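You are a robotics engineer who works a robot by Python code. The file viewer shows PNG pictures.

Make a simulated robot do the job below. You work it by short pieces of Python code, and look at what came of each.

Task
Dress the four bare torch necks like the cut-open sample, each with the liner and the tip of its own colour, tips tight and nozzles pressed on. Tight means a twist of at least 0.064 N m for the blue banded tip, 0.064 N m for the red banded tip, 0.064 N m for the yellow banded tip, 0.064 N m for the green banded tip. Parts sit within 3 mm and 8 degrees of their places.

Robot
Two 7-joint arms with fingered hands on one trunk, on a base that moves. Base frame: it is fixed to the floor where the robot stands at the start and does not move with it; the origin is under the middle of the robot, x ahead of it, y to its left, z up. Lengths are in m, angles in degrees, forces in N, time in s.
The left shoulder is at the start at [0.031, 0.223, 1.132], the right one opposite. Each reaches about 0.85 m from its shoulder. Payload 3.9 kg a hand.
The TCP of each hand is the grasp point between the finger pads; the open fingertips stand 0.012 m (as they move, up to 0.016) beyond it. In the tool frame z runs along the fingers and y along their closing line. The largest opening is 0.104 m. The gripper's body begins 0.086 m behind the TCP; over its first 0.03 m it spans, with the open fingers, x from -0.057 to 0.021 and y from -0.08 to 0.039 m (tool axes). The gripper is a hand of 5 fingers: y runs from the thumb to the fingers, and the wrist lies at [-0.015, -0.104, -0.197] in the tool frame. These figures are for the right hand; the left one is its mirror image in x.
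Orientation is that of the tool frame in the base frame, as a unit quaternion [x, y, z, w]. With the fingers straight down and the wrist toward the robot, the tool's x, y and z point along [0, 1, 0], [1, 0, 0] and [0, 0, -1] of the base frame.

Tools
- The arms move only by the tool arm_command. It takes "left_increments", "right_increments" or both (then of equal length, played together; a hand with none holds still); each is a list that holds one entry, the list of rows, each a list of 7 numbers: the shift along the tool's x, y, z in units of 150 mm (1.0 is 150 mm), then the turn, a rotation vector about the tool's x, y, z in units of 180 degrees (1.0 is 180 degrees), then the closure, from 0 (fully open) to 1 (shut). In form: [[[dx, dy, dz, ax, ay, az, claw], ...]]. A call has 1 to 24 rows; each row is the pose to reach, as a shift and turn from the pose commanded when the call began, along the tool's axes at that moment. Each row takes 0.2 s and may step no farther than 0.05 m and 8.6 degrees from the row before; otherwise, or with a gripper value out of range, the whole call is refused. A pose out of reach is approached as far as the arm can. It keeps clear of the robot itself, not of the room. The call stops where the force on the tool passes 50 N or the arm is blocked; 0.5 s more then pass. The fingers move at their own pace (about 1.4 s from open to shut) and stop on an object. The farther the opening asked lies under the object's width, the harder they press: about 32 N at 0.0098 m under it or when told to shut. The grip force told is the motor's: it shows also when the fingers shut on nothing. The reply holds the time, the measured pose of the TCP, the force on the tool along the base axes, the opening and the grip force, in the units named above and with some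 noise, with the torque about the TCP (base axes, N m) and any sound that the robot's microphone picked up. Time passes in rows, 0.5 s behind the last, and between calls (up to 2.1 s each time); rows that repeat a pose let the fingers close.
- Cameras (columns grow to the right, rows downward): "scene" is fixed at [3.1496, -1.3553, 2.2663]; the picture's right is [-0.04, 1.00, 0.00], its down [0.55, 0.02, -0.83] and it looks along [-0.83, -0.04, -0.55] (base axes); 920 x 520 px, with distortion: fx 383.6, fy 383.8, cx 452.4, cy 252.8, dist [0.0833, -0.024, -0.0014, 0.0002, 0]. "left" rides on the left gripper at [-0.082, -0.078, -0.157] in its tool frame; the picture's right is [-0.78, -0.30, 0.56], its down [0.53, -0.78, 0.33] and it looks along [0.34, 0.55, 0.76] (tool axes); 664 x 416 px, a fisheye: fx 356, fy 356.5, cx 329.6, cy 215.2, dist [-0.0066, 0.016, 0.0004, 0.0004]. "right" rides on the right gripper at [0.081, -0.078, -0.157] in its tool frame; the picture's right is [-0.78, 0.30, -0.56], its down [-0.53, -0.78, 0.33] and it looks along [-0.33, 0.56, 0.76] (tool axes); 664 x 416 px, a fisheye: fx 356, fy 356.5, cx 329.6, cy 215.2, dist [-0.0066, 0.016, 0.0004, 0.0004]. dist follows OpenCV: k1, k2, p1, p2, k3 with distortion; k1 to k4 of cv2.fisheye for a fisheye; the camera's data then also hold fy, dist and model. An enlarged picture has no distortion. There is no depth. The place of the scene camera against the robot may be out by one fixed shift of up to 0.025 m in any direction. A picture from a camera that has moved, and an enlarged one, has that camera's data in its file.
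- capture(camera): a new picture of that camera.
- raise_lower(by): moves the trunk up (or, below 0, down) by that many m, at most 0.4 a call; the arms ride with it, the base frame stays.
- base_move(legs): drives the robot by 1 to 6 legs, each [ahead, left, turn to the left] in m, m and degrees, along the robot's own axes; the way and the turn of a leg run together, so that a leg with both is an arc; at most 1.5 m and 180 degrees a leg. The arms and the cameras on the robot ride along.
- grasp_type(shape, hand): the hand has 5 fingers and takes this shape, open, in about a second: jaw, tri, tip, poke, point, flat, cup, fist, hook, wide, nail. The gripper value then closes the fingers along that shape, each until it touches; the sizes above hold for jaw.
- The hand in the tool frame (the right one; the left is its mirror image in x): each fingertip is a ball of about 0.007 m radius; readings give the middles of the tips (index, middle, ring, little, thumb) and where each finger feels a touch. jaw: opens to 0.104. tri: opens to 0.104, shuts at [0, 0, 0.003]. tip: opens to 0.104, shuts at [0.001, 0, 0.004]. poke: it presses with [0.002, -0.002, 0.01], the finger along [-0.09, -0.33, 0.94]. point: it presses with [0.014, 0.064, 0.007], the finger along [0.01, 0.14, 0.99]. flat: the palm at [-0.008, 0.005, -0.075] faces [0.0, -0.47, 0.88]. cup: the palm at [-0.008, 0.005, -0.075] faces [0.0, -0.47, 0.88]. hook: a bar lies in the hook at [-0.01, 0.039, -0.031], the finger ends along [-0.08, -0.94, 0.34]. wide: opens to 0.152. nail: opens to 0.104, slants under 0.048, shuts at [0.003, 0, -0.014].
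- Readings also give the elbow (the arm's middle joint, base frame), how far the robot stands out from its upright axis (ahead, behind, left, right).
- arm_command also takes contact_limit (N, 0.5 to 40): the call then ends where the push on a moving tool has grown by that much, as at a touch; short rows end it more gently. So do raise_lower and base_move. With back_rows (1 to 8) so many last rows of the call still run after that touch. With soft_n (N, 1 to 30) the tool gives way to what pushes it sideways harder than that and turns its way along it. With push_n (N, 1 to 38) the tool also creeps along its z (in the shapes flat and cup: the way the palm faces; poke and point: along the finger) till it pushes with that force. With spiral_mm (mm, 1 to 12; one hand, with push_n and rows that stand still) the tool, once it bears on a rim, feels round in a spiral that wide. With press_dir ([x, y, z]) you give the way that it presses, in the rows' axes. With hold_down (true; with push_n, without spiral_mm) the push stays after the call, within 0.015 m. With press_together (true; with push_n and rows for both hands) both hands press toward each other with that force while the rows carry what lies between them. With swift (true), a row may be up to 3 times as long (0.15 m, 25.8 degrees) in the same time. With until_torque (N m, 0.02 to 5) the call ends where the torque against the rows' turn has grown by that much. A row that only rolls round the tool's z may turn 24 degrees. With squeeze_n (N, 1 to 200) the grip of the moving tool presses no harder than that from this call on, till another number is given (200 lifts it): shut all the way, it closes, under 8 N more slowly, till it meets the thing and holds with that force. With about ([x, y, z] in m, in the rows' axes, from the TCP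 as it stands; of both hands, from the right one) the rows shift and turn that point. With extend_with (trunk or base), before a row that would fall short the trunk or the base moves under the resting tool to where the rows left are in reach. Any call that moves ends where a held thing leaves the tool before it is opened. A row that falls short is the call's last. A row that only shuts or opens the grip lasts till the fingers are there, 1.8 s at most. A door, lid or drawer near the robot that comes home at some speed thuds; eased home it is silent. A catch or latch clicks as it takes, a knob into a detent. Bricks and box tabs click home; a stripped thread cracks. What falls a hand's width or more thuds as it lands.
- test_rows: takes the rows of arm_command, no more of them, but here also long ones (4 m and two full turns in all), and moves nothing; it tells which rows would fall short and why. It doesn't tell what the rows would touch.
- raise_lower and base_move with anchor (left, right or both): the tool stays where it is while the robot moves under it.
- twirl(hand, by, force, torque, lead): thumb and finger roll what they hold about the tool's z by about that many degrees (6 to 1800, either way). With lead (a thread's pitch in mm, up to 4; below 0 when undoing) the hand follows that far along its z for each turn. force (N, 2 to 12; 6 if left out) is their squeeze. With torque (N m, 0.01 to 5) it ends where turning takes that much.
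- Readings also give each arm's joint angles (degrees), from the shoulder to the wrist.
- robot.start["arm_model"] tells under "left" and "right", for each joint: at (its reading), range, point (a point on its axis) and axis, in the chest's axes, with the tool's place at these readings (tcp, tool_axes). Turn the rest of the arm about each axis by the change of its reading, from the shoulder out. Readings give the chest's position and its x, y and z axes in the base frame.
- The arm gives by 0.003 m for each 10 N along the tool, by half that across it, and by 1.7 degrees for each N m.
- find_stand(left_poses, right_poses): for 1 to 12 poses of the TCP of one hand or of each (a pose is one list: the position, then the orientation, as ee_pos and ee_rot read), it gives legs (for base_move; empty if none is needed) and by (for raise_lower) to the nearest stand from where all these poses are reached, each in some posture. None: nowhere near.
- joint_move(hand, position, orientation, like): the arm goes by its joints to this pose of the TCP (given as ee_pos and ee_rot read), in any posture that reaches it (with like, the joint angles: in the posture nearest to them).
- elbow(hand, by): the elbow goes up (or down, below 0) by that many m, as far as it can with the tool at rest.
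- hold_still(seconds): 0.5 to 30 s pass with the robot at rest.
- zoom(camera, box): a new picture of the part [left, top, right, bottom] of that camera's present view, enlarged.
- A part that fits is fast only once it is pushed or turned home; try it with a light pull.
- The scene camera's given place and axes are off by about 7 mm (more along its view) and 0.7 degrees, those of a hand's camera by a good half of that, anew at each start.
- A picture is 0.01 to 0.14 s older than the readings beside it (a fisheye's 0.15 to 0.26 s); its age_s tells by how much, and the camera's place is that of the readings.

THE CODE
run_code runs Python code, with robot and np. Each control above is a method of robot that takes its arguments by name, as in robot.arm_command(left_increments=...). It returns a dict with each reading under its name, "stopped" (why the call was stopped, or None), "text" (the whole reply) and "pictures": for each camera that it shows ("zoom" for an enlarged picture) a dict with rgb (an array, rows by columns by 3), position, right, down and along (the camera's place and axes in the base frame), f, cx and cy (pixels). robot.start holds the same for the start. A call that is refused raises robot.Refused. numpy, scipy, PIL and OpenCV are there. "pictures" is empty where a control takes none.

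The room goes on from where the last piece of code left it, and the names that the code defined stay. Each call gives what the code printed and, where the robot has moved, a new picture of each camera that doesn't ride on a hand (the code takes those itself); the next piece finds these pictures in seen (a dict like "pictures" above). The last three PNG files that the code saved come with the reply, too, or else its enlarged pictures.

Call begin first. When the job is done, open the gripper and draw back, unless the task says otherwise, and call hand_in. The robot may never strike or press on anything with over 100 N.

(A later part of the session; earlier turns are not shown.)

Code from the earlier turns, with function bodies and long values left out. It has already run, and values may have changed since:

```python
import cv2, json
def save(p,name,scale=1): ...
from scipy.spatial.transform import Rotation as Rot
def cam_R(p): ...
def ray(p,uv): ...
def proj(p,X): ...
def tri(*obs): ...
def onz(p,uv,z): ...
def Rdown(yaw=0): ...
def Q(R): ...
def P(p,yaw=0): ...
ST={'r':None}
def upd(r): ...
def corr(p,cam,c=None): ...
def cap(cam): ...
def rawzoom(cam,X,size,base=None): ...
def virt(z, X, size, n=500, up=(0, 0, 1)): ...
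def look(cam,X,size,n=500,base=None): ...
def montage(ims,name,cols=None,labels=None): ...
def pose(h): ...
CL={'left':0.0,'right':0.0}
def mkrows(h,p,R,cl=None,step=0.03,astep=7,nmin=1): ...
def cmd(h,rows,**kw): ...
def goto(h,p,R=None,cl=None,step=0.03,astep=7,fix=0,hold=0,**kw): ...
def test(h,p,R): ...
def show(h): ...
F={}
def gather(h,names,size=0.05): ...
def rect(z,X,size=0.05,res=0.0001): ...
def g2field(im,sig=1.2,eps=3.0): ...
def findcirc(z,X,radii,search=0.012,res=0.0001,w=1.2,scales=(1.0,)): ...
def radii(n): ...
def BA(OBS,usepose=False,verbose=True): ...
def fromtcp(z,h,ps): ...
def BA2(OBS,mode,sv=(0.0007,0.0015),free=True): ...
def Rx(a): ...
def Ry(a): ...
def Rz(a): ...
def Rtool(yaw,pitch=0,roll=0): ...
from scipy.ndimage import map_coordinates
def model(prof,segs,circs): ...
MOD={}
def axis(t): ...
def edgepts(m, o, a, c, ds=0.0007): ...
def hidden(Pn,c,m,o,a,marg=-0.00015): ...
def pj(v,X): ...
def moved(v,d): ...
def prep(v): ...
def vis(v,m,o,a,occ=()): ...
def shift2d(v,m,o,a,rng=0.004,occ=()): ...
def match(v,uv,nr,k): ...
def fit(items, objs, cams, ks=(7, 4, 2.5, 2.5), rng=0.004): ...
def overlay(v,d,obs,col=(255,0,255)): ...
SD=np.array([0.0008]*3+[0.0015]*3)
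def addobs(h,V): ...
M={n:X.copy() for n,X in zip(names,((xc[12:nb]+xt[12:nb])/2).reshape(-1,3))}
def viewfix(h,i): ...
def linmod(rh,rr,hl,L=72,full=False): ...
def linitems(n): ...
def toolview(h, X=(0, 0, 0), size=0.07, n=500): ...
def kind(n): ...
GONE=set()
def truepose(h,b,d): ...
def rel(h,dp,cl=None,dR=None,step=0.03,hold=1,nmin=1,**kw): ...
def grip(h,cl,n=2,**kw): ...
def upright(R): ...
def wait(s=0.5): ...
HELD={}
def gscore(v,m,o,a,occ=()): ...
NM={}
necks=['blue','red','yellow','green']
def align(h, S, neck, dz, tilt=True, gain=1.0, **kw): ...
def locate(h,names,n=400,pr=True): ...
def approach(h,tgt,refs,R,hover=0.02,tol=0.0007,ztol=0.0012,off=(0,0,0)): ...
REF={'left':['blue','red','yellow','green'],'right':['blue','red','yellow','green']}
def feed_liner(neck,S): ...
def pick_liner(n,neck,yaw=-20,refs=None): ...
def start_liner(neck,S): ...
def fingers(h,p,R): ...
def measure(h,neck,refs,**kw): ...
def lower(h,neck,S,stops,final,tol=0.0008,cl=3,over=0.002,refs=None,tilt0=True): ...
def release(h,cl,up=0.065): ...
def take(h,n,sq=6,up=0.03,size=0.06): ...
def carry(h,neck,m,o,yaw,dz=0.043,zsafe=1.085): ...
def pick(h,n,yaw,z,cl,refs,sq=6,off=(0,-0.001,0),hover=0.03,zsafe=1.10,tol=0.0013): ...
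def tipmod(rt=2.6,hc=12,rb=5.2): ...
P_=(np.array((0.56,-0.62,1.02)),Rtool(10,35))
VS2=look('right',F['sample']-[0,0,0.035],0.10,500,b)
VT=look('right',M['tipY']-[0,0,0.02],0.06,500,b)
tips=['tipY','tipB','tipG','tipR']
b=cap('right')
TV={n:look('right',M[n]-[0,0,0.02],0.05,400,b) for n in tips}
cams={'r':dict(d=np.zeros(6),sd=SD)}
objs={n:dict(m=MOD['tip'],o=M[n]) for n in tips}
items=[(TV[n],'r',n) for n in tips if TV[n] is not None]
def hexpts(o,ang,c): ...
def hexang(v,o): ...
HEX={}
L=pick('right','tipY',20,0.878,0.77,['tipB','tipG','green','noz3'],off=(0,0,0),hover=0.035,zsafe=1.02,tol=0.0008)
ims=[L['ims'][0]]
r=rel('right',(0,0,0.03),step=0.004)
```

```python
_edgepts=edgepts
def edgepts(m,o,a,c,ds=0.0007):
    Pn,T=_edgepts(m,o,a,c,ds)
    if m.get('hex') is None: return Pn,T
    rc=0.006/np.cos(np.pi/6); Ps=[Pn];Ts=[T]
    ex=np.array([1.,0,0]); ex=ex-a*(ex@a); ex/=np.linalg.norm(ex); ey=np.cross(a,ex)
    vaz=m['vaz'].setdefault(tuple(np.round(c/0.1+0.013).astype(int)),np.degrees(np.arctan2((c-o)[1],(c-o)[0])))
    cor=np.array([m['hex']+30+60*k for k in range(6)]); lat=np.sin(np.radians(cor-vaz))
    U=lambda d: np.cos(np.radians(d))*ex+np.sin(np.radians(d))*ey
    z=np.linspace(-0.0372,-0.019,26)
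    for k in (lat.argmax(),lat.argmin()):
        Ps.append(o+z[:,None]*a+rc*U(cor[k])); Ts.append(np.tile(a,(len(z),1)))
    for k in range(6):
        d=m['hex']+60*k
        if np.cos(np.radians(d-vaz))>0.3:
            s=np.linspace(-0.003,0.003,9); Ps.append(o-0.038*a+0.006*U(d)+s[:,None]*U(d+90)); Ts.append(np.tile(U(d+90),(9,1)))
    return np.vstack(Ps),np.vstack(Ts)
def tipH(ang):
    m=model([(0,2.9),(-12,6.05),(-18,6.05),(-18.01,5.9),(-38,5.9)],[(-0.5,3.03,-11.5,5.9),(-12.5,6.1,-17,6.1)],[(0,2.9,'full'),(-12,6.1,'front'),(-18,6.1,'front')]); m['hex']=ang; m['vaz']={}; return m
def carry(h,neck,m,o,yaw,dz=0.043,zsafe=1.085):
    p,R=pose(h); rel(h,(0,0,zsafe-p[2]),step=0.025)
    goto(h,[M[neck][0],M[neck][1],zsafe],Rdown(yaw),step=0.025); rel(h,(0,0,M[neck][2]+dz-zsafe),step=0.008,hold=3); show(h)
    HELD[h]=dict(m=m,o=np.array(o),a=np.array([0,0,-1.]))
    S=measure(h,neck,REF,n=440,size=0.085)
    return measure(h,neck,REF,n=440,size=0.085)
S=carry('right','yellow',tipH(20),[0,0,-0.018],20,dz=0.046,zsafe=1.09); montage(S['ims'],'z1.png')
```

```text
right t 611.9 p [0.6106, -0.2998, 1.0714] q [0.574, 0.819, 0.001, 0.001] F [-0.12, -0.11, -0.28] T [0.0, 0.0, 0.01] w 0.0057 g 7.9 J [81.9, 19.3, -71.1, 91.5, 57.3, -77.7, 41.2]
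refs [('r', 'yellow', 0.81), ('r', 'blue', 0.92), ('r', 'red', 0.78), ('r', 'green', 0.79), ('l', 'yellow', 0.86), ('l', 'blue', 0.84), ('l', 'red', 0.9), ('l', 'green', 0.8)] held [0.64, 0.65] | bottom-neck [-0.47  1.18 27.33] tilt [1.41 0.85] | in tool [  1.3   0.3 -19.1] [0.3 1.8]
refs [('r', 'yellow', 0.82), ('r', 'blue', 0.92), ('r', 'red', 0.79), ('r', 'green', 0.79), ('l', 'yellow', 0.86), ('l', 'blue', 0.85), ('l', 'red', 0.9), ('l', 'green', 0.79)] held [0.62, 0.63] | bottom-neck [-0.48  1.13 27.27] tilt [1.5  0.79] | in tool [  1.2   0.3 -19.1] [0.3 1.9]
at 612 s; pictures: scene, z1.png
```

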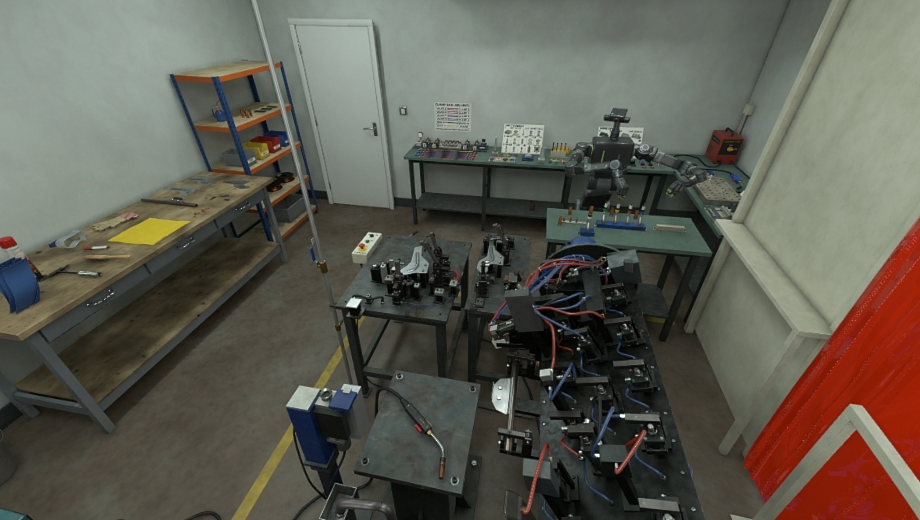

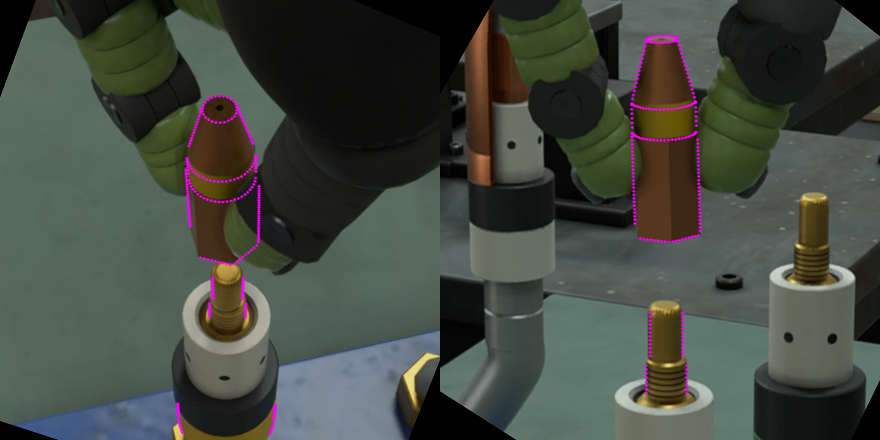

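```python
def tip_on(neck,S):
    h='right'
    align(h,S,neck,0.019,tilt=np.hypot(*S['a'][:2])>0.02); S=measure(h,neck,REF,n=440,size=0.075)
    align(h,S,neck,0.0145,tilt=False); S=measure(h,neck,REF,n=440,size=0.07)
    for i in range(4):
        e=S['bot']-M[neck]
        if np.hypot(*e[:2])<0.0007: break
        align(h,S,neck,0.014,tilt=False,gain=0.7); S=measure(h,neck,REF,n=440,size=0.07)
    r=align(h,S,neck,0.005,tilt=False,gain=0.6,contact_limit=3); show(h); S=measure(h,neck,REF,n=440,size=0.07)
    if r['stopped']: return S
    e=S['bot']-M[neck]; c=(S['o']+S['bot'])/2-M[neck]
    r=rel(h,[-c[0]*0.7,-c[1]*0.7,-0.009-e[2]],step=0.002,contact_limit=3); show(h); S=measure(h,neck,REF,n=440,size=0.07)
    return S
S=tip_on('yellow',S); montage(S['ims']+S['raw'][1:],'z1.png')
```

```text
refs [('r', 'yellow', 0.83), ('r', 'blue', 0.89), ('r', 'red', 0.79), ('r', 'green', 0.78), ('l', 'yellow', 0.93), ('l', 'blue', 0.86), ('l', 'red', 0.94), ('l', 'green', 0.88)] held [0.63, 0.62] | bottom-neck [ 0.24 -0.16 20.89] tilt [0.61 0.19] | in tool [  1.    0.5 -18.8] [0.2 2. ]
refs [('r', 'yellow', 0.92), ('r', 'blue', 0.92), ('r', 'red', 0.86), ('r', 'green', 0.84), ('l', 'yellow', 0.87), ('l', 'blue', 0.87), ('l', 'red', 0.91), ('l', 'green', 0.87)] held [0.64, 0.62] | bottom-neck [ 0.72  0.5  12.12] tilt [0.47 0.13] | in tool [  1.3   0.4 -19.1] [0.2 1.9]
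refs [('r', 'yellow', 0.88), ('r', 'blue', 0.93), ('r', 'red', 0.81), ('r', 'green', 0.85), ('l', 'yellow', 0.91), ('l', 'blue', 0.85), ('l', 'red', 0.94), ('l', 'green', 0.86)] held [0.63, 0.64] | bottom-neck [ 0.59  0.45 12.52] tilt [ 0.69 -0.01] | in tool [  1.1   0.5 -18.9] [0.  2.1]
refs [('r', 'yellow', 0.84), ('r', 'blue', 0.91), ('r', 'red', 0.91), ('r', 'green', 0.84), ('l', 'yellow', 0.93), ('l', 'blue', 0.87), ('l', 'red', 0.94), ('l', 'green', 0.86)] held [0.71, 0.61] | bottom-neck [-0.67  0.25 13.68] tilt [-0.66 -0.76] | in tool [  0.8  -1.2 -19.5] [-0.2  0.6]
refs [('r', 'yellow', 0.83), ('r', 'blue', 0.93), ('r', 'red', 0.89), ('r', 'green', 0.83), ('l', 'yellow', 0.81), ('l', 'blue', 0.82), ('l', 'red', 0.9), ('l', 'green', 0.86)] held [0.62, 0.64] | bottom-neck [-0.03 -0.27 14.97] tilt [-0.22 -0.84] | in tool [  1.2  -0.9 -19.5] [-0.4  1. ]
right t 616.8 p [0.6109, -0.3013, 1.0499] q [0.574, 0.819, 0.012, 0.007] F [0.2, -0.2, -1.2] T [-0.03, -0.02, -0.01] w 0.0077 g 7.4 J [79.1, 20.4, -71.9, 93.0, 54.2, -75.0, 42.2]
refs [('r', 'yellow', 0.94), ('r', 'blue', 0.86), ('r', 'red', 0.88), ('r', 'green', 0.83), ('l', 'yellow', 0.91), ('l', 'blue', 0.87), ('l', 'red', 0.94), ('l', 'green', 0.86)] held [0.41, 0.49] | bottom-neck [-0.11  1.13  7.17] tilt [ 0.15 -1.37] | in tool [  1.3  -1.1 -19. ] [-1.   1.1]
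STOPPED right stopped in row 7 (right hand): the force on the tool changed by as much as was asked; the commanded pose now lies on the row's line, as far along as the tool got
right t 618.7 p [0.6098, -0.3032, 1.0424] q [0.575, 0.818, 0.012, 0.006] F [2.7, 0.6, 1.0] T [0.01, -0.03, 0.03] w 0.0082 g 8.3 J [78.2, 20.9, -72.8, 93.2, 53.5, -73.8, 42.6]
refs [('r', 'yellow', 0.97), ('r', 'blue', 0.92), ('r', 'red', 0.86), ('r', 'green', 0.86), ('l', 'yellow', 0.92), ('l', 'blue', 0.88), ('l', 'red', 0.96), ('l', 'green', 0.85)] held [0.58, 0.55] | bottom-neck [-0.07 -0.01 -2.05] tilt [-0.06  0.13] | in tool [  1.7   0.1 -19.8] [0.4 1.5]
at 619 s; pictures: scene, z1.png
```

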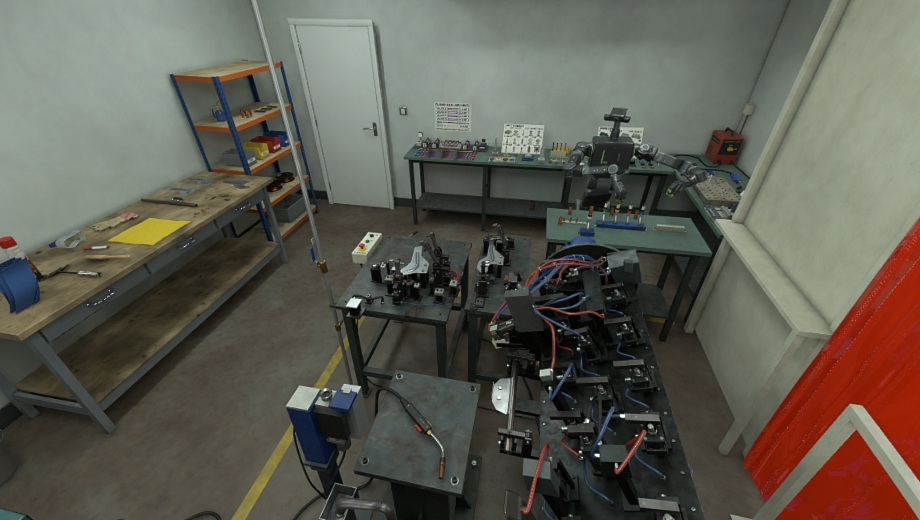

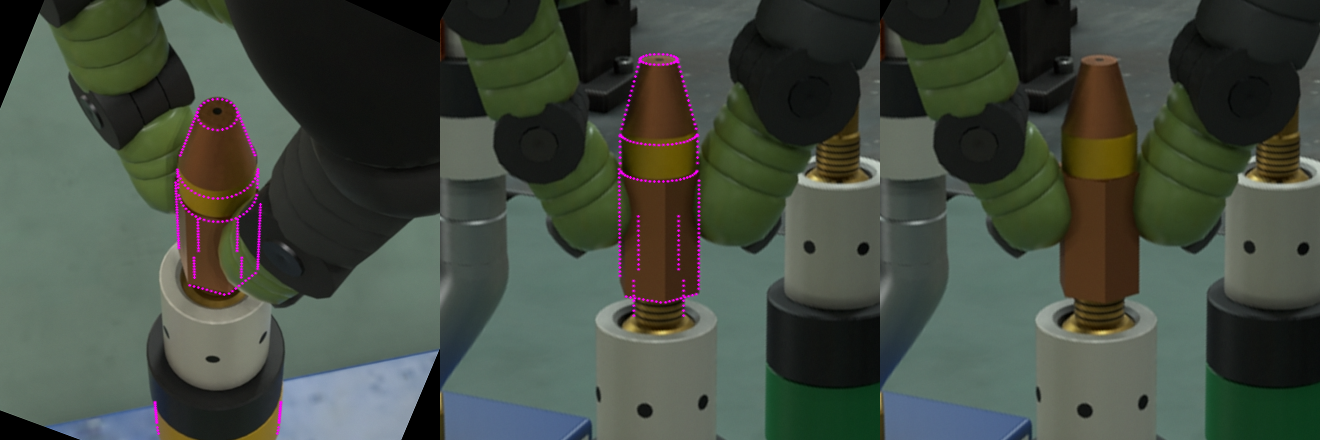

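```python
r=rel('right',[0.0005,0,-0.002],step=0.0007,contact_limit=2.5,hold=2); show('right'); S=measure('right','yellow',REF,n=440,size=0.07)
r=upd(robot.twirl(hand='right',by=360,force=5,torque=0.05,lead=1.25)); print(r['text'])
def tipfit(neck,z0,n=440,cams_=('right','left')):
    # height of a tip standing on its neck
    out=[];ims=[]; items=[]; objs={}; cams={c:dict(d=np.zeros(6),sd=SD) for c in cams_}; B={c:cap(c) for c in cams_}
    p,R=truepose('right',B['right'],np.zeros(6)); fo=fingers('right',p,R)
    for c in cams_:
        for q in necks:
            v=look(c,M[q]-[0,0,0.028],0.08,400,B[c])
            if v is not None: objs[q]=dict(m=NM[q],o=M[q],occ=fo,rng=0.004); items.append((v,c,q))
    info=fit(items,objs,cams); keep=[i for i,f in zip(items,info) if f[2]>0.4]; cams={c:dict(d=np.zeros(6),sd=SD) for c in cams_}; fit(keep,objs,cams)
    p,R=truepose('right',B['right'],cams['right']['d']); fo=fingers('right',p,R)
    HV=[(look(c,M[neck]+[0,0,0.012],0.065,n,B[c]),c,'H') for c in cams_]
    ob={'H':dict(m=MOD['tip'],o=M[neck]+[0,0,z0+0.038],t=(0,0),so=0.003,sw=(0.1,0.1,1),st=0.01,occ=fo,rng=0.003)}
    q=fit(HV,ob,{c:dict(d=cams[c]['d'],sd=np.zeros(6)) for c in cams_}); e=ob['H']['o']-M[neck]-[0,0,0.038]
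    print('tip',neck,'bottom',np.round(e*1000,2),'tilt',np.round(np.degrees(ob['H']['t']),1),[i[2] for i in q],'| TCP-neck',np.round((p-M[neck])*1000,1),'ax',np.round(np.degrees(R[:2,2]),1))
    return dict(z=e[2],p=p,R=R,ims=[overlay(v,cams[c]['d'],[ob['H']]) for v,c,_ in HV],raw=[v for v,_,_ in HV],d={c:cams[c]['d'] for c in cams_})
T=tipfit('yellow',-0.003); montage(T['ims'],'z1.png')
```

```text
STOPPED right stopped in row 4 (right hand): the force on the tool changed by as much as was asked; the commanded pose now lies on the row's line, as far along as the tool got
right t 620.1 p [0.6117, -0.3043, 1.0407] q [0.574, 0.819, 0.012, 0.006] F [-0.5, 1.2, 1.8] T [0.0, 0.02, -0.01] w 0.0083 g 7.9 J [78.2, 20.8, -72.7, 92.9, 53.6, -73.8, 42.3]
refs [('r', 'yellow', 0.96), ('r', 'blue', 0.93), ('r', 'red', 0.88), ('r', 'green', 0.86), ('l', 'yellow', 0.9), ('l', 'blue', 0.87), ('l', 'red', 0.92), ('l', 'green', 0.86)] held [0.62, 0.6] | bottom-neck [-0.02  0.06 -2.  ] tilt [-0.01  0.04] | in tool [  2.2  -0.3 -20.3] [0.3 1.4]
time: 636.7
left_ee_pos: [0.643, 0.0013, 1.1019]
left_ee_rot: [0.931, 0.205, 0.067, 0.295]
left_ft_force: [0.4, 0.2, -0.3]
left_wrist_torque: [0.01, 0.01, 0.0]
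left_width: 0.0195
left_finger_force: 0.0
left_shape: tri
left_fingertips: [[-0.0087, 0.0178, 0.0036], [0.009, 0.0183, 0.0041], [0.0251, -0.0069, -0.0549], [0.0359, -0.0082, -0.0622], [0.0, -0.018, 0.0032]]
left_joint angles: [51.3, 66.9, -40.4, 83.5, 133.8, -55.7, -63.5]
left_elbow: [0.2755, 0.252, 1.1533]
right_ee_pos: [0.6124, -0.3026, 1.0395]
right_ee_rot: [0.574, 0.819, 0.012, 0.005]
right_ft_force: [-0.2, -0.5, -0.7]
right_wrist_torque: [0.04, 0.01, 0.01]
right_width: 0.0164
right_finger_force: 0.1
right_shape: tip
right_fingertips: [[0.0048, 0.015, 0.0043], [-0.0079, -0.0024, -0.0516], [-0.025, -0.0051, -0.059], [-0.037, -0.0069, -0.0655], [-0.0029, -0.0153, 0.0037]]
right_joint angles: [78.1, 20.8, -72.8, 93.1, 53.4, -73.7, 42.5]
right_elbow: [0.35, -0.6083, 1.1686]
trunk travel left (down, up): [-0.346, 0.045]
robot x, y, heading: [0.0788, -0.249, -7.7]
stands out: [0.584, 0.337, 0.59, 0.39]
chest position: [0.0538, -0.2408, 1.2311]
chest axes: [[0.9911, -0.1328, -0.0101], [0.1328, 0.9911, -0.0017], [0.0103, 0.0004, 0.9999]]
fingers rolled: 358.0
strokes: 8
tip yellow bottom [ 0.05  0.1  -3.17] tilt [0.7 0.4] [0.68, 0.46] | TCP-neck [ 1.  -2.1 14.6] ax [1.2 0.7]
at 637 s; pictures: scene, z1.png
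```

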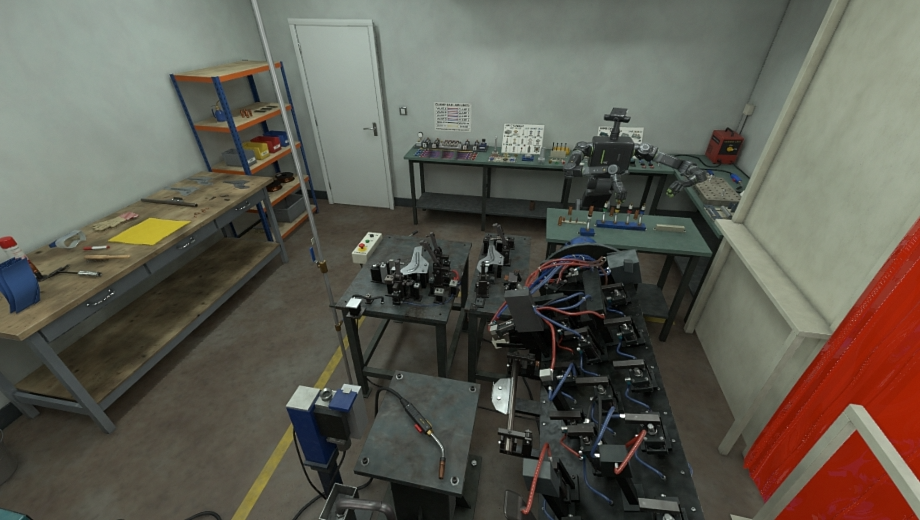

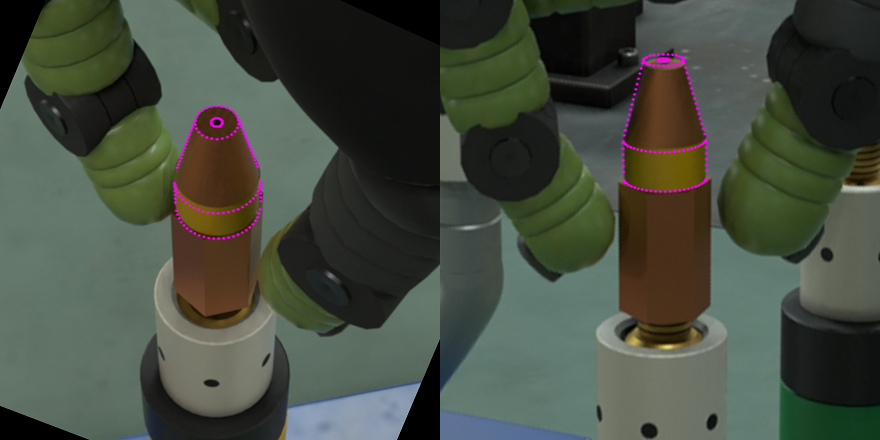

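```python
def centre(neck,T,dz=None):
    tg=M[neck]+[0,0,T['z']+0.038-0.0235+0.0035]
    e=tg-T['p']; return rel('right',e,dR=upright(T['R']) if np.hypot(*T['R'][:2,2])>0.012 else None,hold=1,nmin=2)
def twirl(**kw):
    r=upd(robot.twirl(hand='right',**kw)); t=r['text'].split('\n')
    print('twirl',kw,'| stopped:',r['stopped'],'|',[l for l in t if not l.startswith(('left','right','chest','trunk','robot x','stands'))],r['right_wrist_torque'],r['right_width'])
    CL['right']=1-r['right_width']/0.104
    return r
CL['right']=0.83
centre('yellow',T); T=tipfit('yellow',T['z'])
r=twirl(by=1080,force=5,torque=0.04,lead=1.25); T=tipfit('yellow',T['z']-0.0035); montage(T['ims'],'z1.png')
```

```text
tip yellow bottom [ 0.05  0.14 -3.08] tilt [0.3 1.1] [0.69, 0.49] | TCP-neck [ 1.5  0.6 14.8] ax [0.4 0.1]
twirl {'by': 1080, 'force': 5, 'torque': 0.04, 'lead': 1.25} | stopped: None | ['time: 695.1', 'fingers rolled: 1078.0', 'strokes: 28'] [-0.01, -0.02, 0.02] 0.0179
tip yellow bottom [-0.08  0.19 -6.38] tilt [ 0.6 -0. ] [0.73, 0.46] | TCP-neck [ 1.4  1.5 11.1] ax [-0.   0.1]
at 695 s; pictures: scene, z1.png
```

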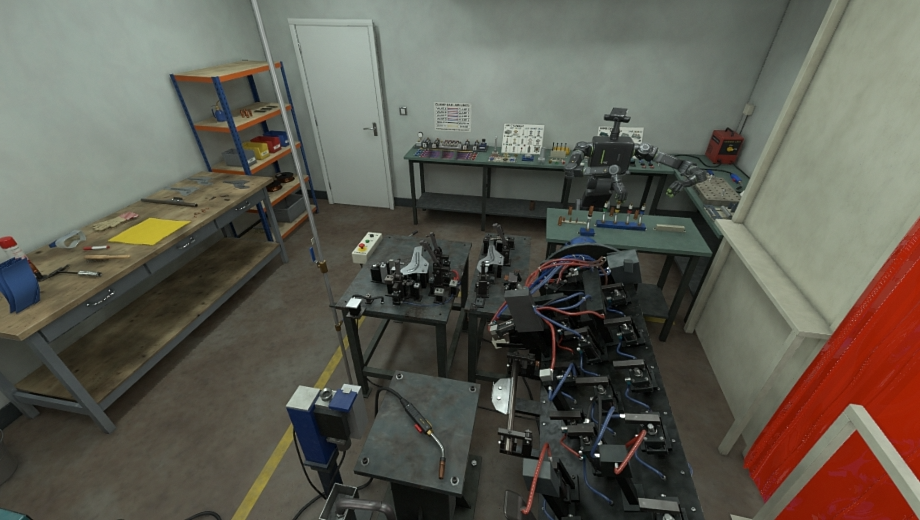

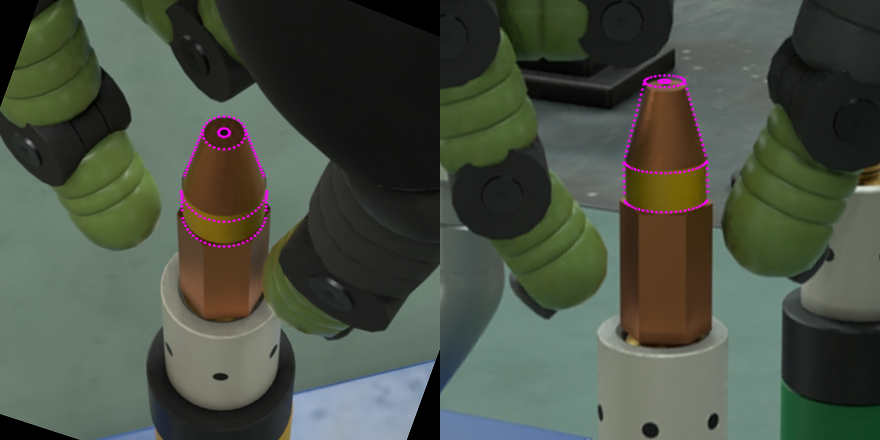

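```python
centre('yellow',T); T=tipfit('yellow',T['z'])
r=twirl(by=900,force=5,torque=0.04,lead=1.25); T=tipfit('yellow',-0.008); montage(T['ims'],'z1.png')
```

```text
tip yellow bottom [-0.07  0.25 -6.43] tilt [ 0.6 -0.1] [0.64, 0.48] | TCP-neck [ 0.5  0.  10.8] ax [-0.   0.1]
twirl {'by': 900, 'force': 5, 'torque': 0.04, 'lead': 1.25} | stopped: the twist at the wrist rose to the torque asked for | ['time: 713.1', 'fingers rolled: 86.0', 'strokes: 2', 'stopped: the twist at the wrist rose to the torque asked for'] [-0.03, -0.02, 0.02] 0.0329
tip yellow bottom [-0.09  0.23 -6.34] tilt [ 0.8 -0.1] [0.65, 0.43] | TCP-neck [ 0.1 -0.5 11.1] ax [0.2 0.2]
at 713 s; pictures: scene, z1.png
```

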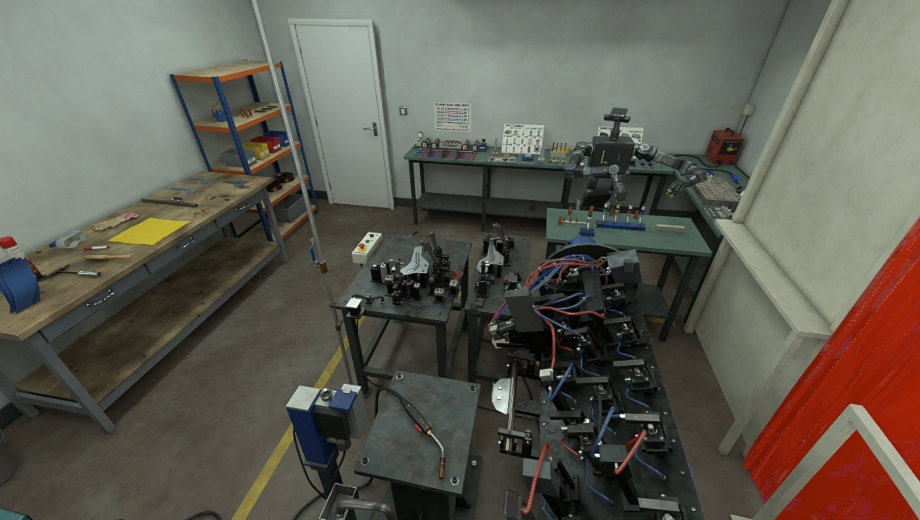

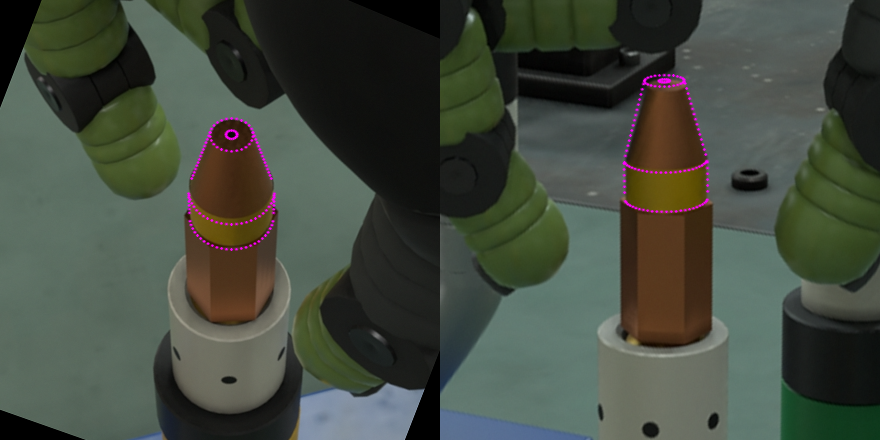

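```python
show('right'); print(Rot.from_matrix(pose('right')[1]@Rdown(0).T).as_rotvec(degrees=True))
b=cap('left'); VS3=look('left',F['sample']-[0,0,0.035],0.11,560,b); dl=T['d']['left']
Vy=look('left',M['yellow']+[0,0,-0.002],0.11,560,b)
MOD['stack']=model([(-8,9.7),(-32,9.7),(-32.01,13),(-46,13),(-46.01,12.6),(-61,12.6)],[(-47,12.6,-60,12.6),(-33,13,-45,13)],[(-61,12.6,'front'),(-46,13,'front')])
cams={'l':dict(d=dl,sd=np.zeros(6)),'r':dict(d=np.zeros(6),sd=SD)}
ob={'s':dict(m=MOD['stack'],o=np.array([0.7136,-0.5203,1.0251]),so=0.005,sw=(1,1,0.01),st=1e-4,rng=0.006)}
print(fit([(VS3,'l','s'),(VS2,'r','s')],ob,cams),ob['s']['o'],cams['r']['d'])
M['sampleN']=ob['s']['o'].copy()
def tipz(v,d,o,z0):
    cm={'c':dict(d=d.copy(),sd=np.array([0.0005]*3+[1e-5]*3))}; ob={'s':dict(m=MOD['stack'],o=o.copy(),rng=0.002)}
    q1=fit([(v,'c','s')],ob,cm); cm['c']['sd']=np.zeros(6); out=[]
    for k,z in [('tip',z0),('d',-0.008)]:
        ob[k]=dict(m=MOD[k],o=o+[0,0,z],so=0.003,sw=(0.1,0.1,1),st=0.005,rng=0.003); q=fit([(v,'c',k)],{k:ob[k]},cm); out.append((k,round((ob[k]['o'][2]-o[2])*1000,2),q[0][2]))
    print(q1,out); return overlay(v,cm['c']['d'],list(ob.values()))
ims=[tipz(VS2,cams['r']['d'],M['sampleN'],0.031),tipz(VS3,dl,M['sampleN'],0.031),tipz(Vy,dl,M['yellow'],0.031)]
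montage(ims,'z1.png')
```

```text
right t 713.1 p [0.6096, -0.302, 1.037] q [0.584, 0.812, 0.001, 0.003] F [0.5, 0.4, 0.1] T [-0.03, -0.02, 0.02] w 0.0329 g 0.0 J [77.8, 19.7, -72.6, 92.2, 52.9, -75.6, 43.3]
[-0.1627 -0.3255 18.5517]
[('l', 's', 0.3), ('r', 's', 0.71)] [ 0.7169 -0.5227  1.0251] [ 0.004  -0.003  -0.0009 -0.0001  0.001  -0.0003]
[('c', 's', 0.71)] [('tip', np.float64(29.64), 0.74), ('d', np.float64(-9.02), 0.85)]
[('c', 's', 0.31)] [('tip', np.float64(32.96), 0.19), ('d', np.float64(-11.6), 0.17)]
[('c', 's', 0.76)] [('tip', np.float64(27.29), 0.71), ('d', np.float64(-7.71), 0.7)]
at 713 s; pictures: z1.png
```

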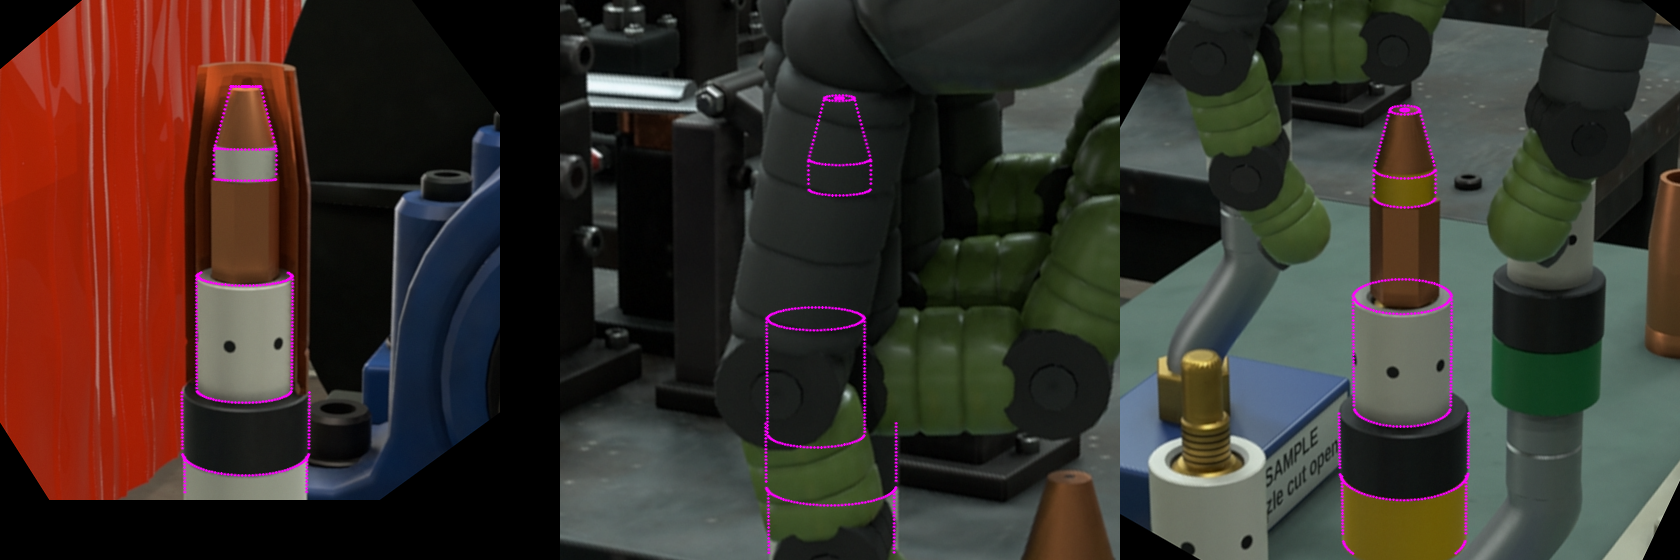

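```python
def zscan(v,m,o,z0,rng=0.004):
    prep(v); v['Gb']=v['G']; zs=np.arange(z0-rng,z0+rng,0.0001); best=(-9,0)
    for lat in (-0.0003,-0.00015,0,0.00015,0.0003):
        sc=[gscore(v,m,o+[0,0,z]+v['right']*lat,np.array([0,0,1.])) for z in zs]; k=int(np.argmax(sc))
        if sc[k]>best[0]: best=(sc[k],zs[k])
    return round(best[1]*1000,1),round(float(best[0]),2)
MZ={'tip':model([(0,2.9),(-38,6)],[(-0.5,3.03,-11.5,5.9)],[(0,2.9,'full'),(-12,6.1,'front'),(-18,6.1,'front')]),
    'd':model([(0,9.7),(-24,9.7)],[],[(0,9.6,'front'),(-24,9.7,'front')]),
    'ring':model([(0,13),(-14,13)],[],[(-14,13,'front')]),
    'collar':model([(0,12.6),(-1,12.6)],[],[(0,12.6,'front')]),
    'noz':model([(0,9.6),(-66,12.6)],[(-1,9.7,-20,12)],[(0,9.55,'back'),(0,7.55,'back')])}
for nm_,v,d,o in [('sample',VS2,cams['r']['d'],M['sampleN']),('yellow',Vy,dl,M['yellow'])]:
    prep(v); vv=moved(v,d); sh,_=shift2d(vv,MOD['stack'],o,np.array([0,0,1.]),0.003); vv['cx']+=sh[0]; vv['cy']+=sh[1]
    print(nm_,sh,{k:zscan(vv,MZ[k],o,z) for k,z in [('ring',-0.032),('d',-0.008),('tip',0.031),('noz',0.034)]})
```

```text
sample [-1. -1.] {'ring': (np.float64(-32.0), 0.78), 'd': (np.float64(-8.4), 0.75), 'tip': (np.float64(29.7), 0.58), 'noz': (np.float64(32.8), 0.66)}
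yellow [ 0. -3.] {'ring': (np.float64(-31.8), 0.82), 'd': (np.float64(-7.7), 0.61), 'tip': (np.float64(30.6), 0.43), 'noz': (np.float64(35.0), 0.02)}
at 713 s; pictures: none, as the robot has not moved
```

```python
def hexfit(neck,T):
    o=M[neck]+[0,0,0.0305]; tot=np.zeros(120); angs=np.arange(0,60,0.5); rc=0.006/np.cos(np.pi/6)
    for v in T['raw']:
        prep(v); vv=moved(v,T['d'][v['cam']]); c=vv['position']; vaz=np.degrees(np.arctan2((c-o)[1],(c-o)[0]))
        ct=model([(0,2.9),(-38,6)],[(-0.5,3.03,-11.5,5.9),(-12.5,6.1,-17,6.1)],[]); sh,_=shift2d(vv,ct,o,np.array([0,0,1.]),0.001)
        for i,ang in enumerate(angs):
            s=0
            for k in range(6):
                d=ang+30+60*k
                if np.cos(np.radians(d-vaz))>0.55:
                    Pn=o+rc*np.array([np.cos(np.radians(d)),np.sin(np.radians(d)),0])+np.linspace(-0.036,-0.02,20)[:,None]*[0,0,1]
                    uv=pj(vv,Pn)+sh; s+=map_coordinates(v['G'].real,[uv[:,1],uv[:,0]],order=1).mean()
            tot[i]+=s
    return float(angs[tot.argmax()]),round(float(tot.max()),2)
def torq(n=10,h='right'):
    Ts=[];Fs=[]
    for i in range(n):
        r=wait(0.5); Ts.append(r[h+'_wrist_torque']); Fs.append(r[h+'_mean force'])
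    Ts=np.array(Ts); return Ts.mean(0),Ts.std(0),np.mean(Fs,0)
def yawof(R): return np.degrees(np.arctan2(R[1,1],R[0,1]))
T=tipfit('yellow',-0.007); hx=hexfit('yellow',T); print(hx,yawof(T['R']))
t0=torq(16); print(t0)
yw=(hx[0]-5)%60+5; print('yaw',yw)
tg=M['yellow']+[0,0,0.0305-0.0235+0.0035]
rel('right',tg-T['p'],dR=Rdown(yw)@T['R'].T,cl=0.78,nmin=3); T=tipfit('yellow',-0.007); print(yawof(T['R']))
montage(T['ims'],'z1.png')
```

```text
tip yellow bottom [-0.09  0.23 -6.35] tilt [ 0.8 -0.1] [0.64, 0.44] | TCP-neck [ 0.1 -0.5 11.1] ax [0.2 0.2]
(37.0, 2.66) 17.1988252964019
(array([-0.0031, -0.0006,  0.0012]), array([0.0165, 0.0185, 0.0173]), array([ 0.0788, -0.0394, -0.0725]))
yaw 37.0
tip yellow bottom [-0.15  0.1  -6.53] tilt [ 0.7 -0.3] [0.67, 0.46] | TCP-neck [ 0.8  1.4 10.8] ax [0.1 0.2]
38.92493144753385
at 723 s; pictures: scene, z1.png
```

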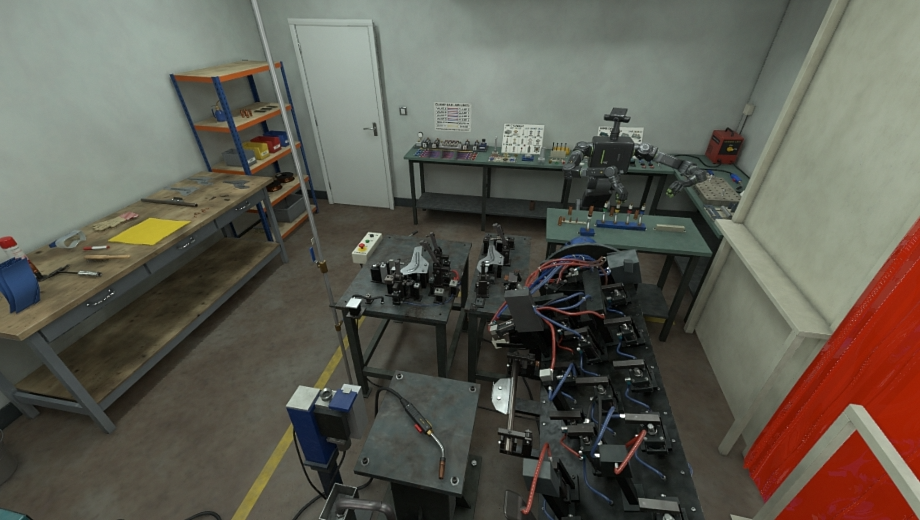

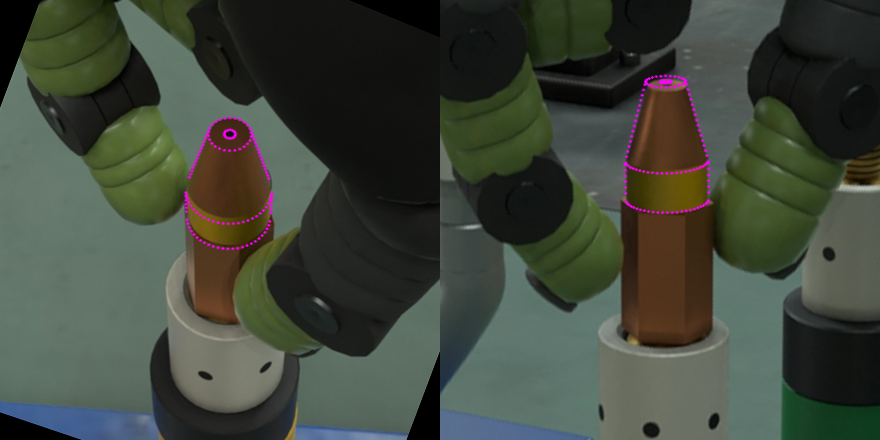

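```python
print(ST['r']['right_fingertips'],ST['r']['right_width'])
r=grip('right',1.0,4,squeeze_n=20); print(r.get('right_touch'),r['right_fingertips'],r['right_finger_force'],r['right_width'])
def turn(deg,**kw): return cmd('right',[[0,0,0,0,0,deg/180*k/2,CL['right']] for k in (1,2,2)],**kw)
tq=torq(8); print(0,tq[0],tq[2])
tot=0
for i in range(8):
    if tq[0][2]>0.08: break
    r=turn(3); tot+=3; tq=torq(8); print(tot,tq[0],tq[2],r.get('right_touch'),r['right_finger_force'],[l for l in r['text'].split('\n') if 'sound' in l or 'heard' in l])
T=tipfit('yellow',-0.007); print(hexfit('yellow',T),yawof(T['R'])); montage(T['raw'],'z1.png')
```

```text
[[0.0013, 0.0156, 0.0029], [-0.0089, -0.004, -0.0488], [-0.0255, -0.006, -0.0555], [-0.0362, -0.0081, -0.0632], [0.0005, -0.0162, 0.0025]] 0.0246
[[0.0029, 0.0057, 0.0035], None, None, None, [-0.0008, -0.0061, 0.002]] [[0.0026, 0.0097, 0.0039], [-0.0085, -0.0029, -0.0563], [-0.0251, -0.0067, -0.0637], [-0.0358, -0.0068, -0.0686], [0.0, -0.0106, 0.0034]] 19.5 0.0057
0 [-0.0037 -0.025  -0.0325] [-0.2537 -1.6412 -0.0338]
3 [ 0.0213 -0.0387  0.0062] [ 1.7263 -1.9837  0.195 ] [[0.0019, 0.0058, 0.0029], None, None, None, [0.0002, -0.006, 0.003]] 19.9 []
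6 [-0.0025 -0.0338  0.0363] [ 2.075  -2.7338  0.3488] [[0.0016, 0.0059, 0.0045], None, None, None, [0.0006, -0.0065, 0.0031]] 20.0 []
9 [-0.0013 -0.0238  0.0713] [ 1.0012 -2.8563 -0.0525] [[0.0026, 0.0064, 0.0037], None, None, None, [0.0003, -0.0062, 0.0022]] 19.9 []
12 [ 0.0175 -0.0175  0.0075] [ 4.3775  5.4375 -0.1988] [[0.0019, 0.006, 0.0039], None, None, None, [0.0023, -0.0061, 0.0026]] 19.8 []
15 [ 0.0163 -0.025   0.0163] [5.14   6.9287 0.115 ] None 19.8 []
18 [ 0.0238 -0.0262  0.0163] [5.2588 7.0075 0.0863] None 19.9 []
21 [ 0.0288 -0.0187  0.0112] [5.7788 7.0213 0.0988] None 20.3 []
24 [ 0.02   -0.0413  0.0087] [7.08   5.9325 0.3463] None 20.2 []
tip yellow bottom [  0.03  -3.21 -13.45] tilt [-0.  0.] [0.18, 0.54] | TCP-neck [ 1.2  5.  11. ] ax [0.2 0.2]
(42.5, 0.49) 15.054025360786234
at 767 s; pictures: scene, z1.png
```

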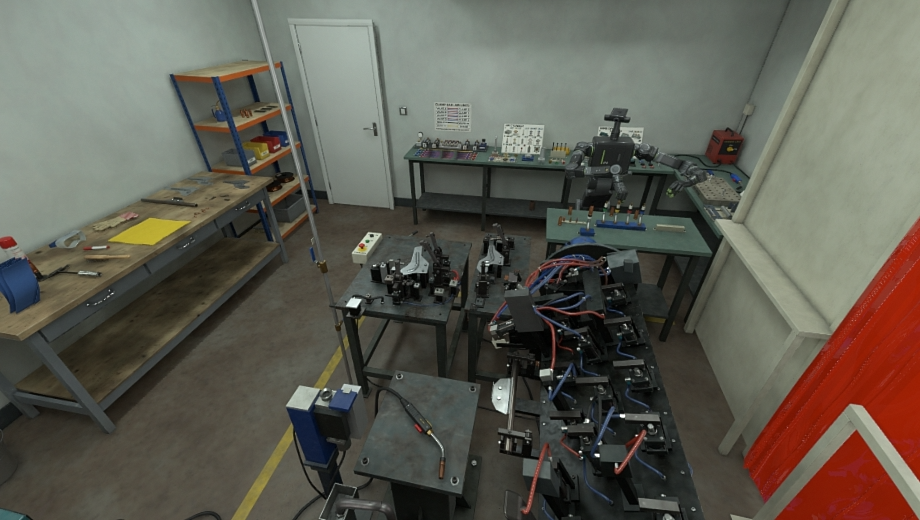

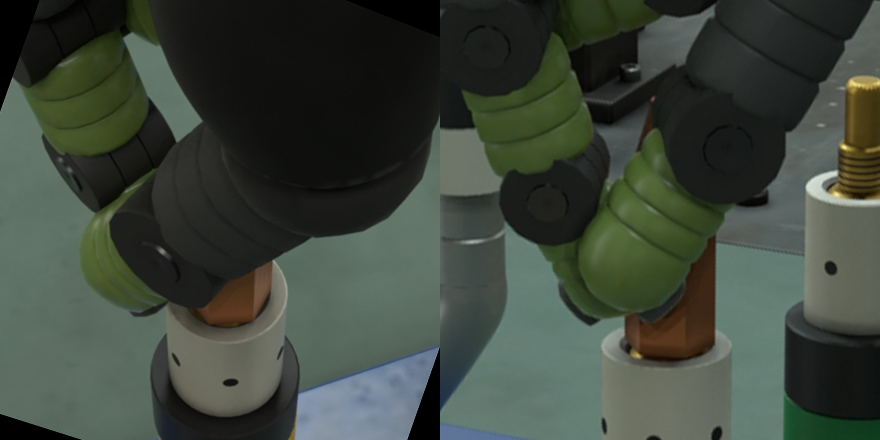

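```python
print(ST['r']['right_fingertips'])
r=grip('right',0.72,4); show('right'); print(r['right_fingertips'])
wait(0.5); T=tipfit('yellow',-0.007); print(hexfit('yellow',T),yawof(T['R'])); montage(T['raw'],'z1.png')
```

```text
[[0.0015, 0.0072, 0.0035], [-0.0082, -0.0019, -0.0573], [-0.0252, -0.005, -0.065], [-0.0359, -0.0061, -0.0716], [0.0091, 0.0047, -0.001]]
right t 769.7 p [0.6122, -0.2943, 1.0359] q [0.607, 0.795, 0.003, 0.002] F [0.73, 0.56, -0.01] T [-0.02, -0.03, -0.02] w 0.0272 g 0.2 J [78.2, 18.0, -73.2, 91.6, 51.0, -77.1, 47.6]
[[-0.0003, 0.0214, 0.0041], [-0.008, -0.0033, -0.0483], [-0.0253, -0.0069, -0.0555], [-0.0358, -0.0084, -0.0618], [0.0008, -0.023, 0.0028]]
tip yellow bottom [ 0.06  0.11 -6.47] tilt [ 0.9 -0.1] [0.56, 0.43] | TCP-neck [ 2.   7.2 10.8] ax [0.2 0.3]
(34.0, 2.35) 15.22612430949416
at 770 s; pictures: scene, z1.png
```

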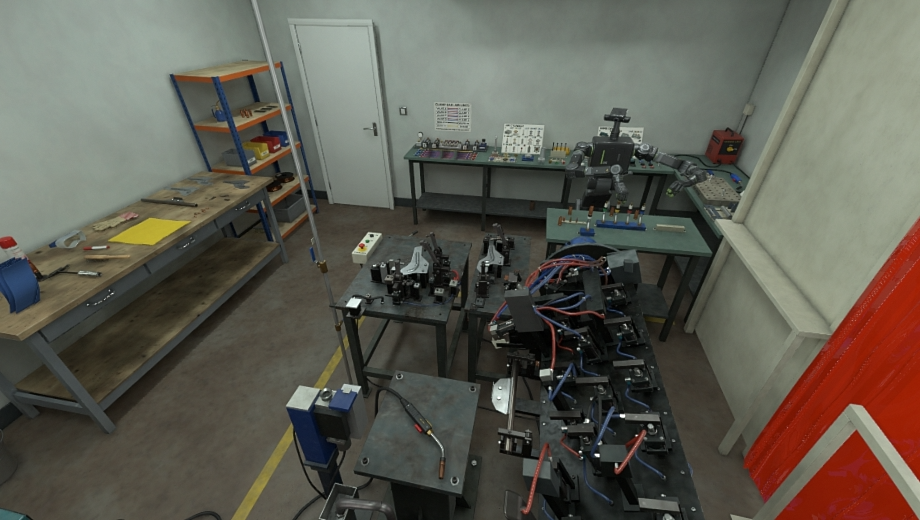

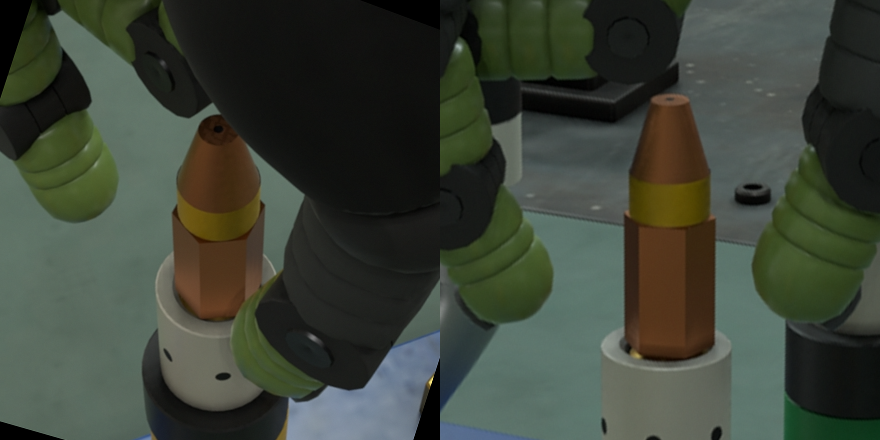

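```python
def centre(neck,T,yaw=None,cl=None,z=None):
    tg=M[neck]+[0,0,(T['z'] if z is None else z)+0.038-0.0245+0.0035]
    dR=upright(T['R']) if np.hypot(*T['R'][:2,2])>0.012 else None
    if yaw is not None: dR=Rdown(yaw)@T['R'].T
    return rel('right',tg-T['p'],dR=dR,cl=cl,hold=2,nmin=2,step=0.004)
def recentre(neck,z,yaw=None,cl=None,tol=0.0009):
    T=tipfit(neck,z)
    for i in range(3):
        if np.hypot(*(T['p']-M[neck])[:2])<tol and abs(T['p'][2]-M[neck][2]-z-0.017)<0.0015 and (yaw is None or abs(yawof(T['R'])-yaw)<3): break
        centre(neck,T,yaw if yaw is not None and abs(yawof(T['R'])-yaw)>=3 else None,cl,z); T=tipfit(neck,z)
    return T
T=recentre('yellow',-0.0065,yaw=34)
r=twirl(by=60,force=10,torque=0.09); print(r['text'][-300:])
wait(0.5); T=tipfit('yellow',-0.007); print(hexfit('yellow',T),yawof(T['R'])); montage(T['raw'],'z1.png')
```

```text
tip yellow bottom [ 0.05  0.12 -6.47] tilt [ 0.9 -0.1] [0.55, 0.43] | TCP-neck [ 2.   7.2 10.8] ax [0.2 0.3]
tip yellow bottom [-0.24 -0.   -6.59] tilt [ 0.  -0.4] [0.7, 0.49] | TCP-neck [-2.5 -5.4 10.2] ax [ 0.3 -0.4]
tip yellow bottom [-0.08  0.11 -6.46] tilt [ 0.9 -0. ] [0.68, 0.48] | TCP-neck [ 0.4 -0.2 10.4] ax [ 0.2 -0.4]
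twirl {'by': 60, 'force': 10, 'torque': 0.09} | stopped: None | ['time: 778.1', 'fingers rolled: 58.0', 'strokes: 1'] [0.02, 0.03, 0.06] 0.0146
1665]
trunk travel left (down, up): [-0.345, 0.046]
robot x, y, heading: [0.0787, -0.2491, -7.7]
stands out: [0.59, 0.338, 0.59, 0.393]
chest position: [0.0525, -0.2402, 1.2315]
chest axes: [[0.9911, -0.1329, -0.0094], [0.1329, 0.9911, -0.0025], [0.0097, 0.0012, 1.0]]
fingers rolled: 58.0
strokes: 1
tip yellow bottom [-0.1   0.18 -6.42] tilt [ 0.7 -0.2] [0.74, 0.49] | TCP-neck [ 1.6 -1.3 10.6] ax [-0.2 -0.5]
(34.0, 2.51) 33.59909583590088
at 779 s; pictures: scene, z1.png
```

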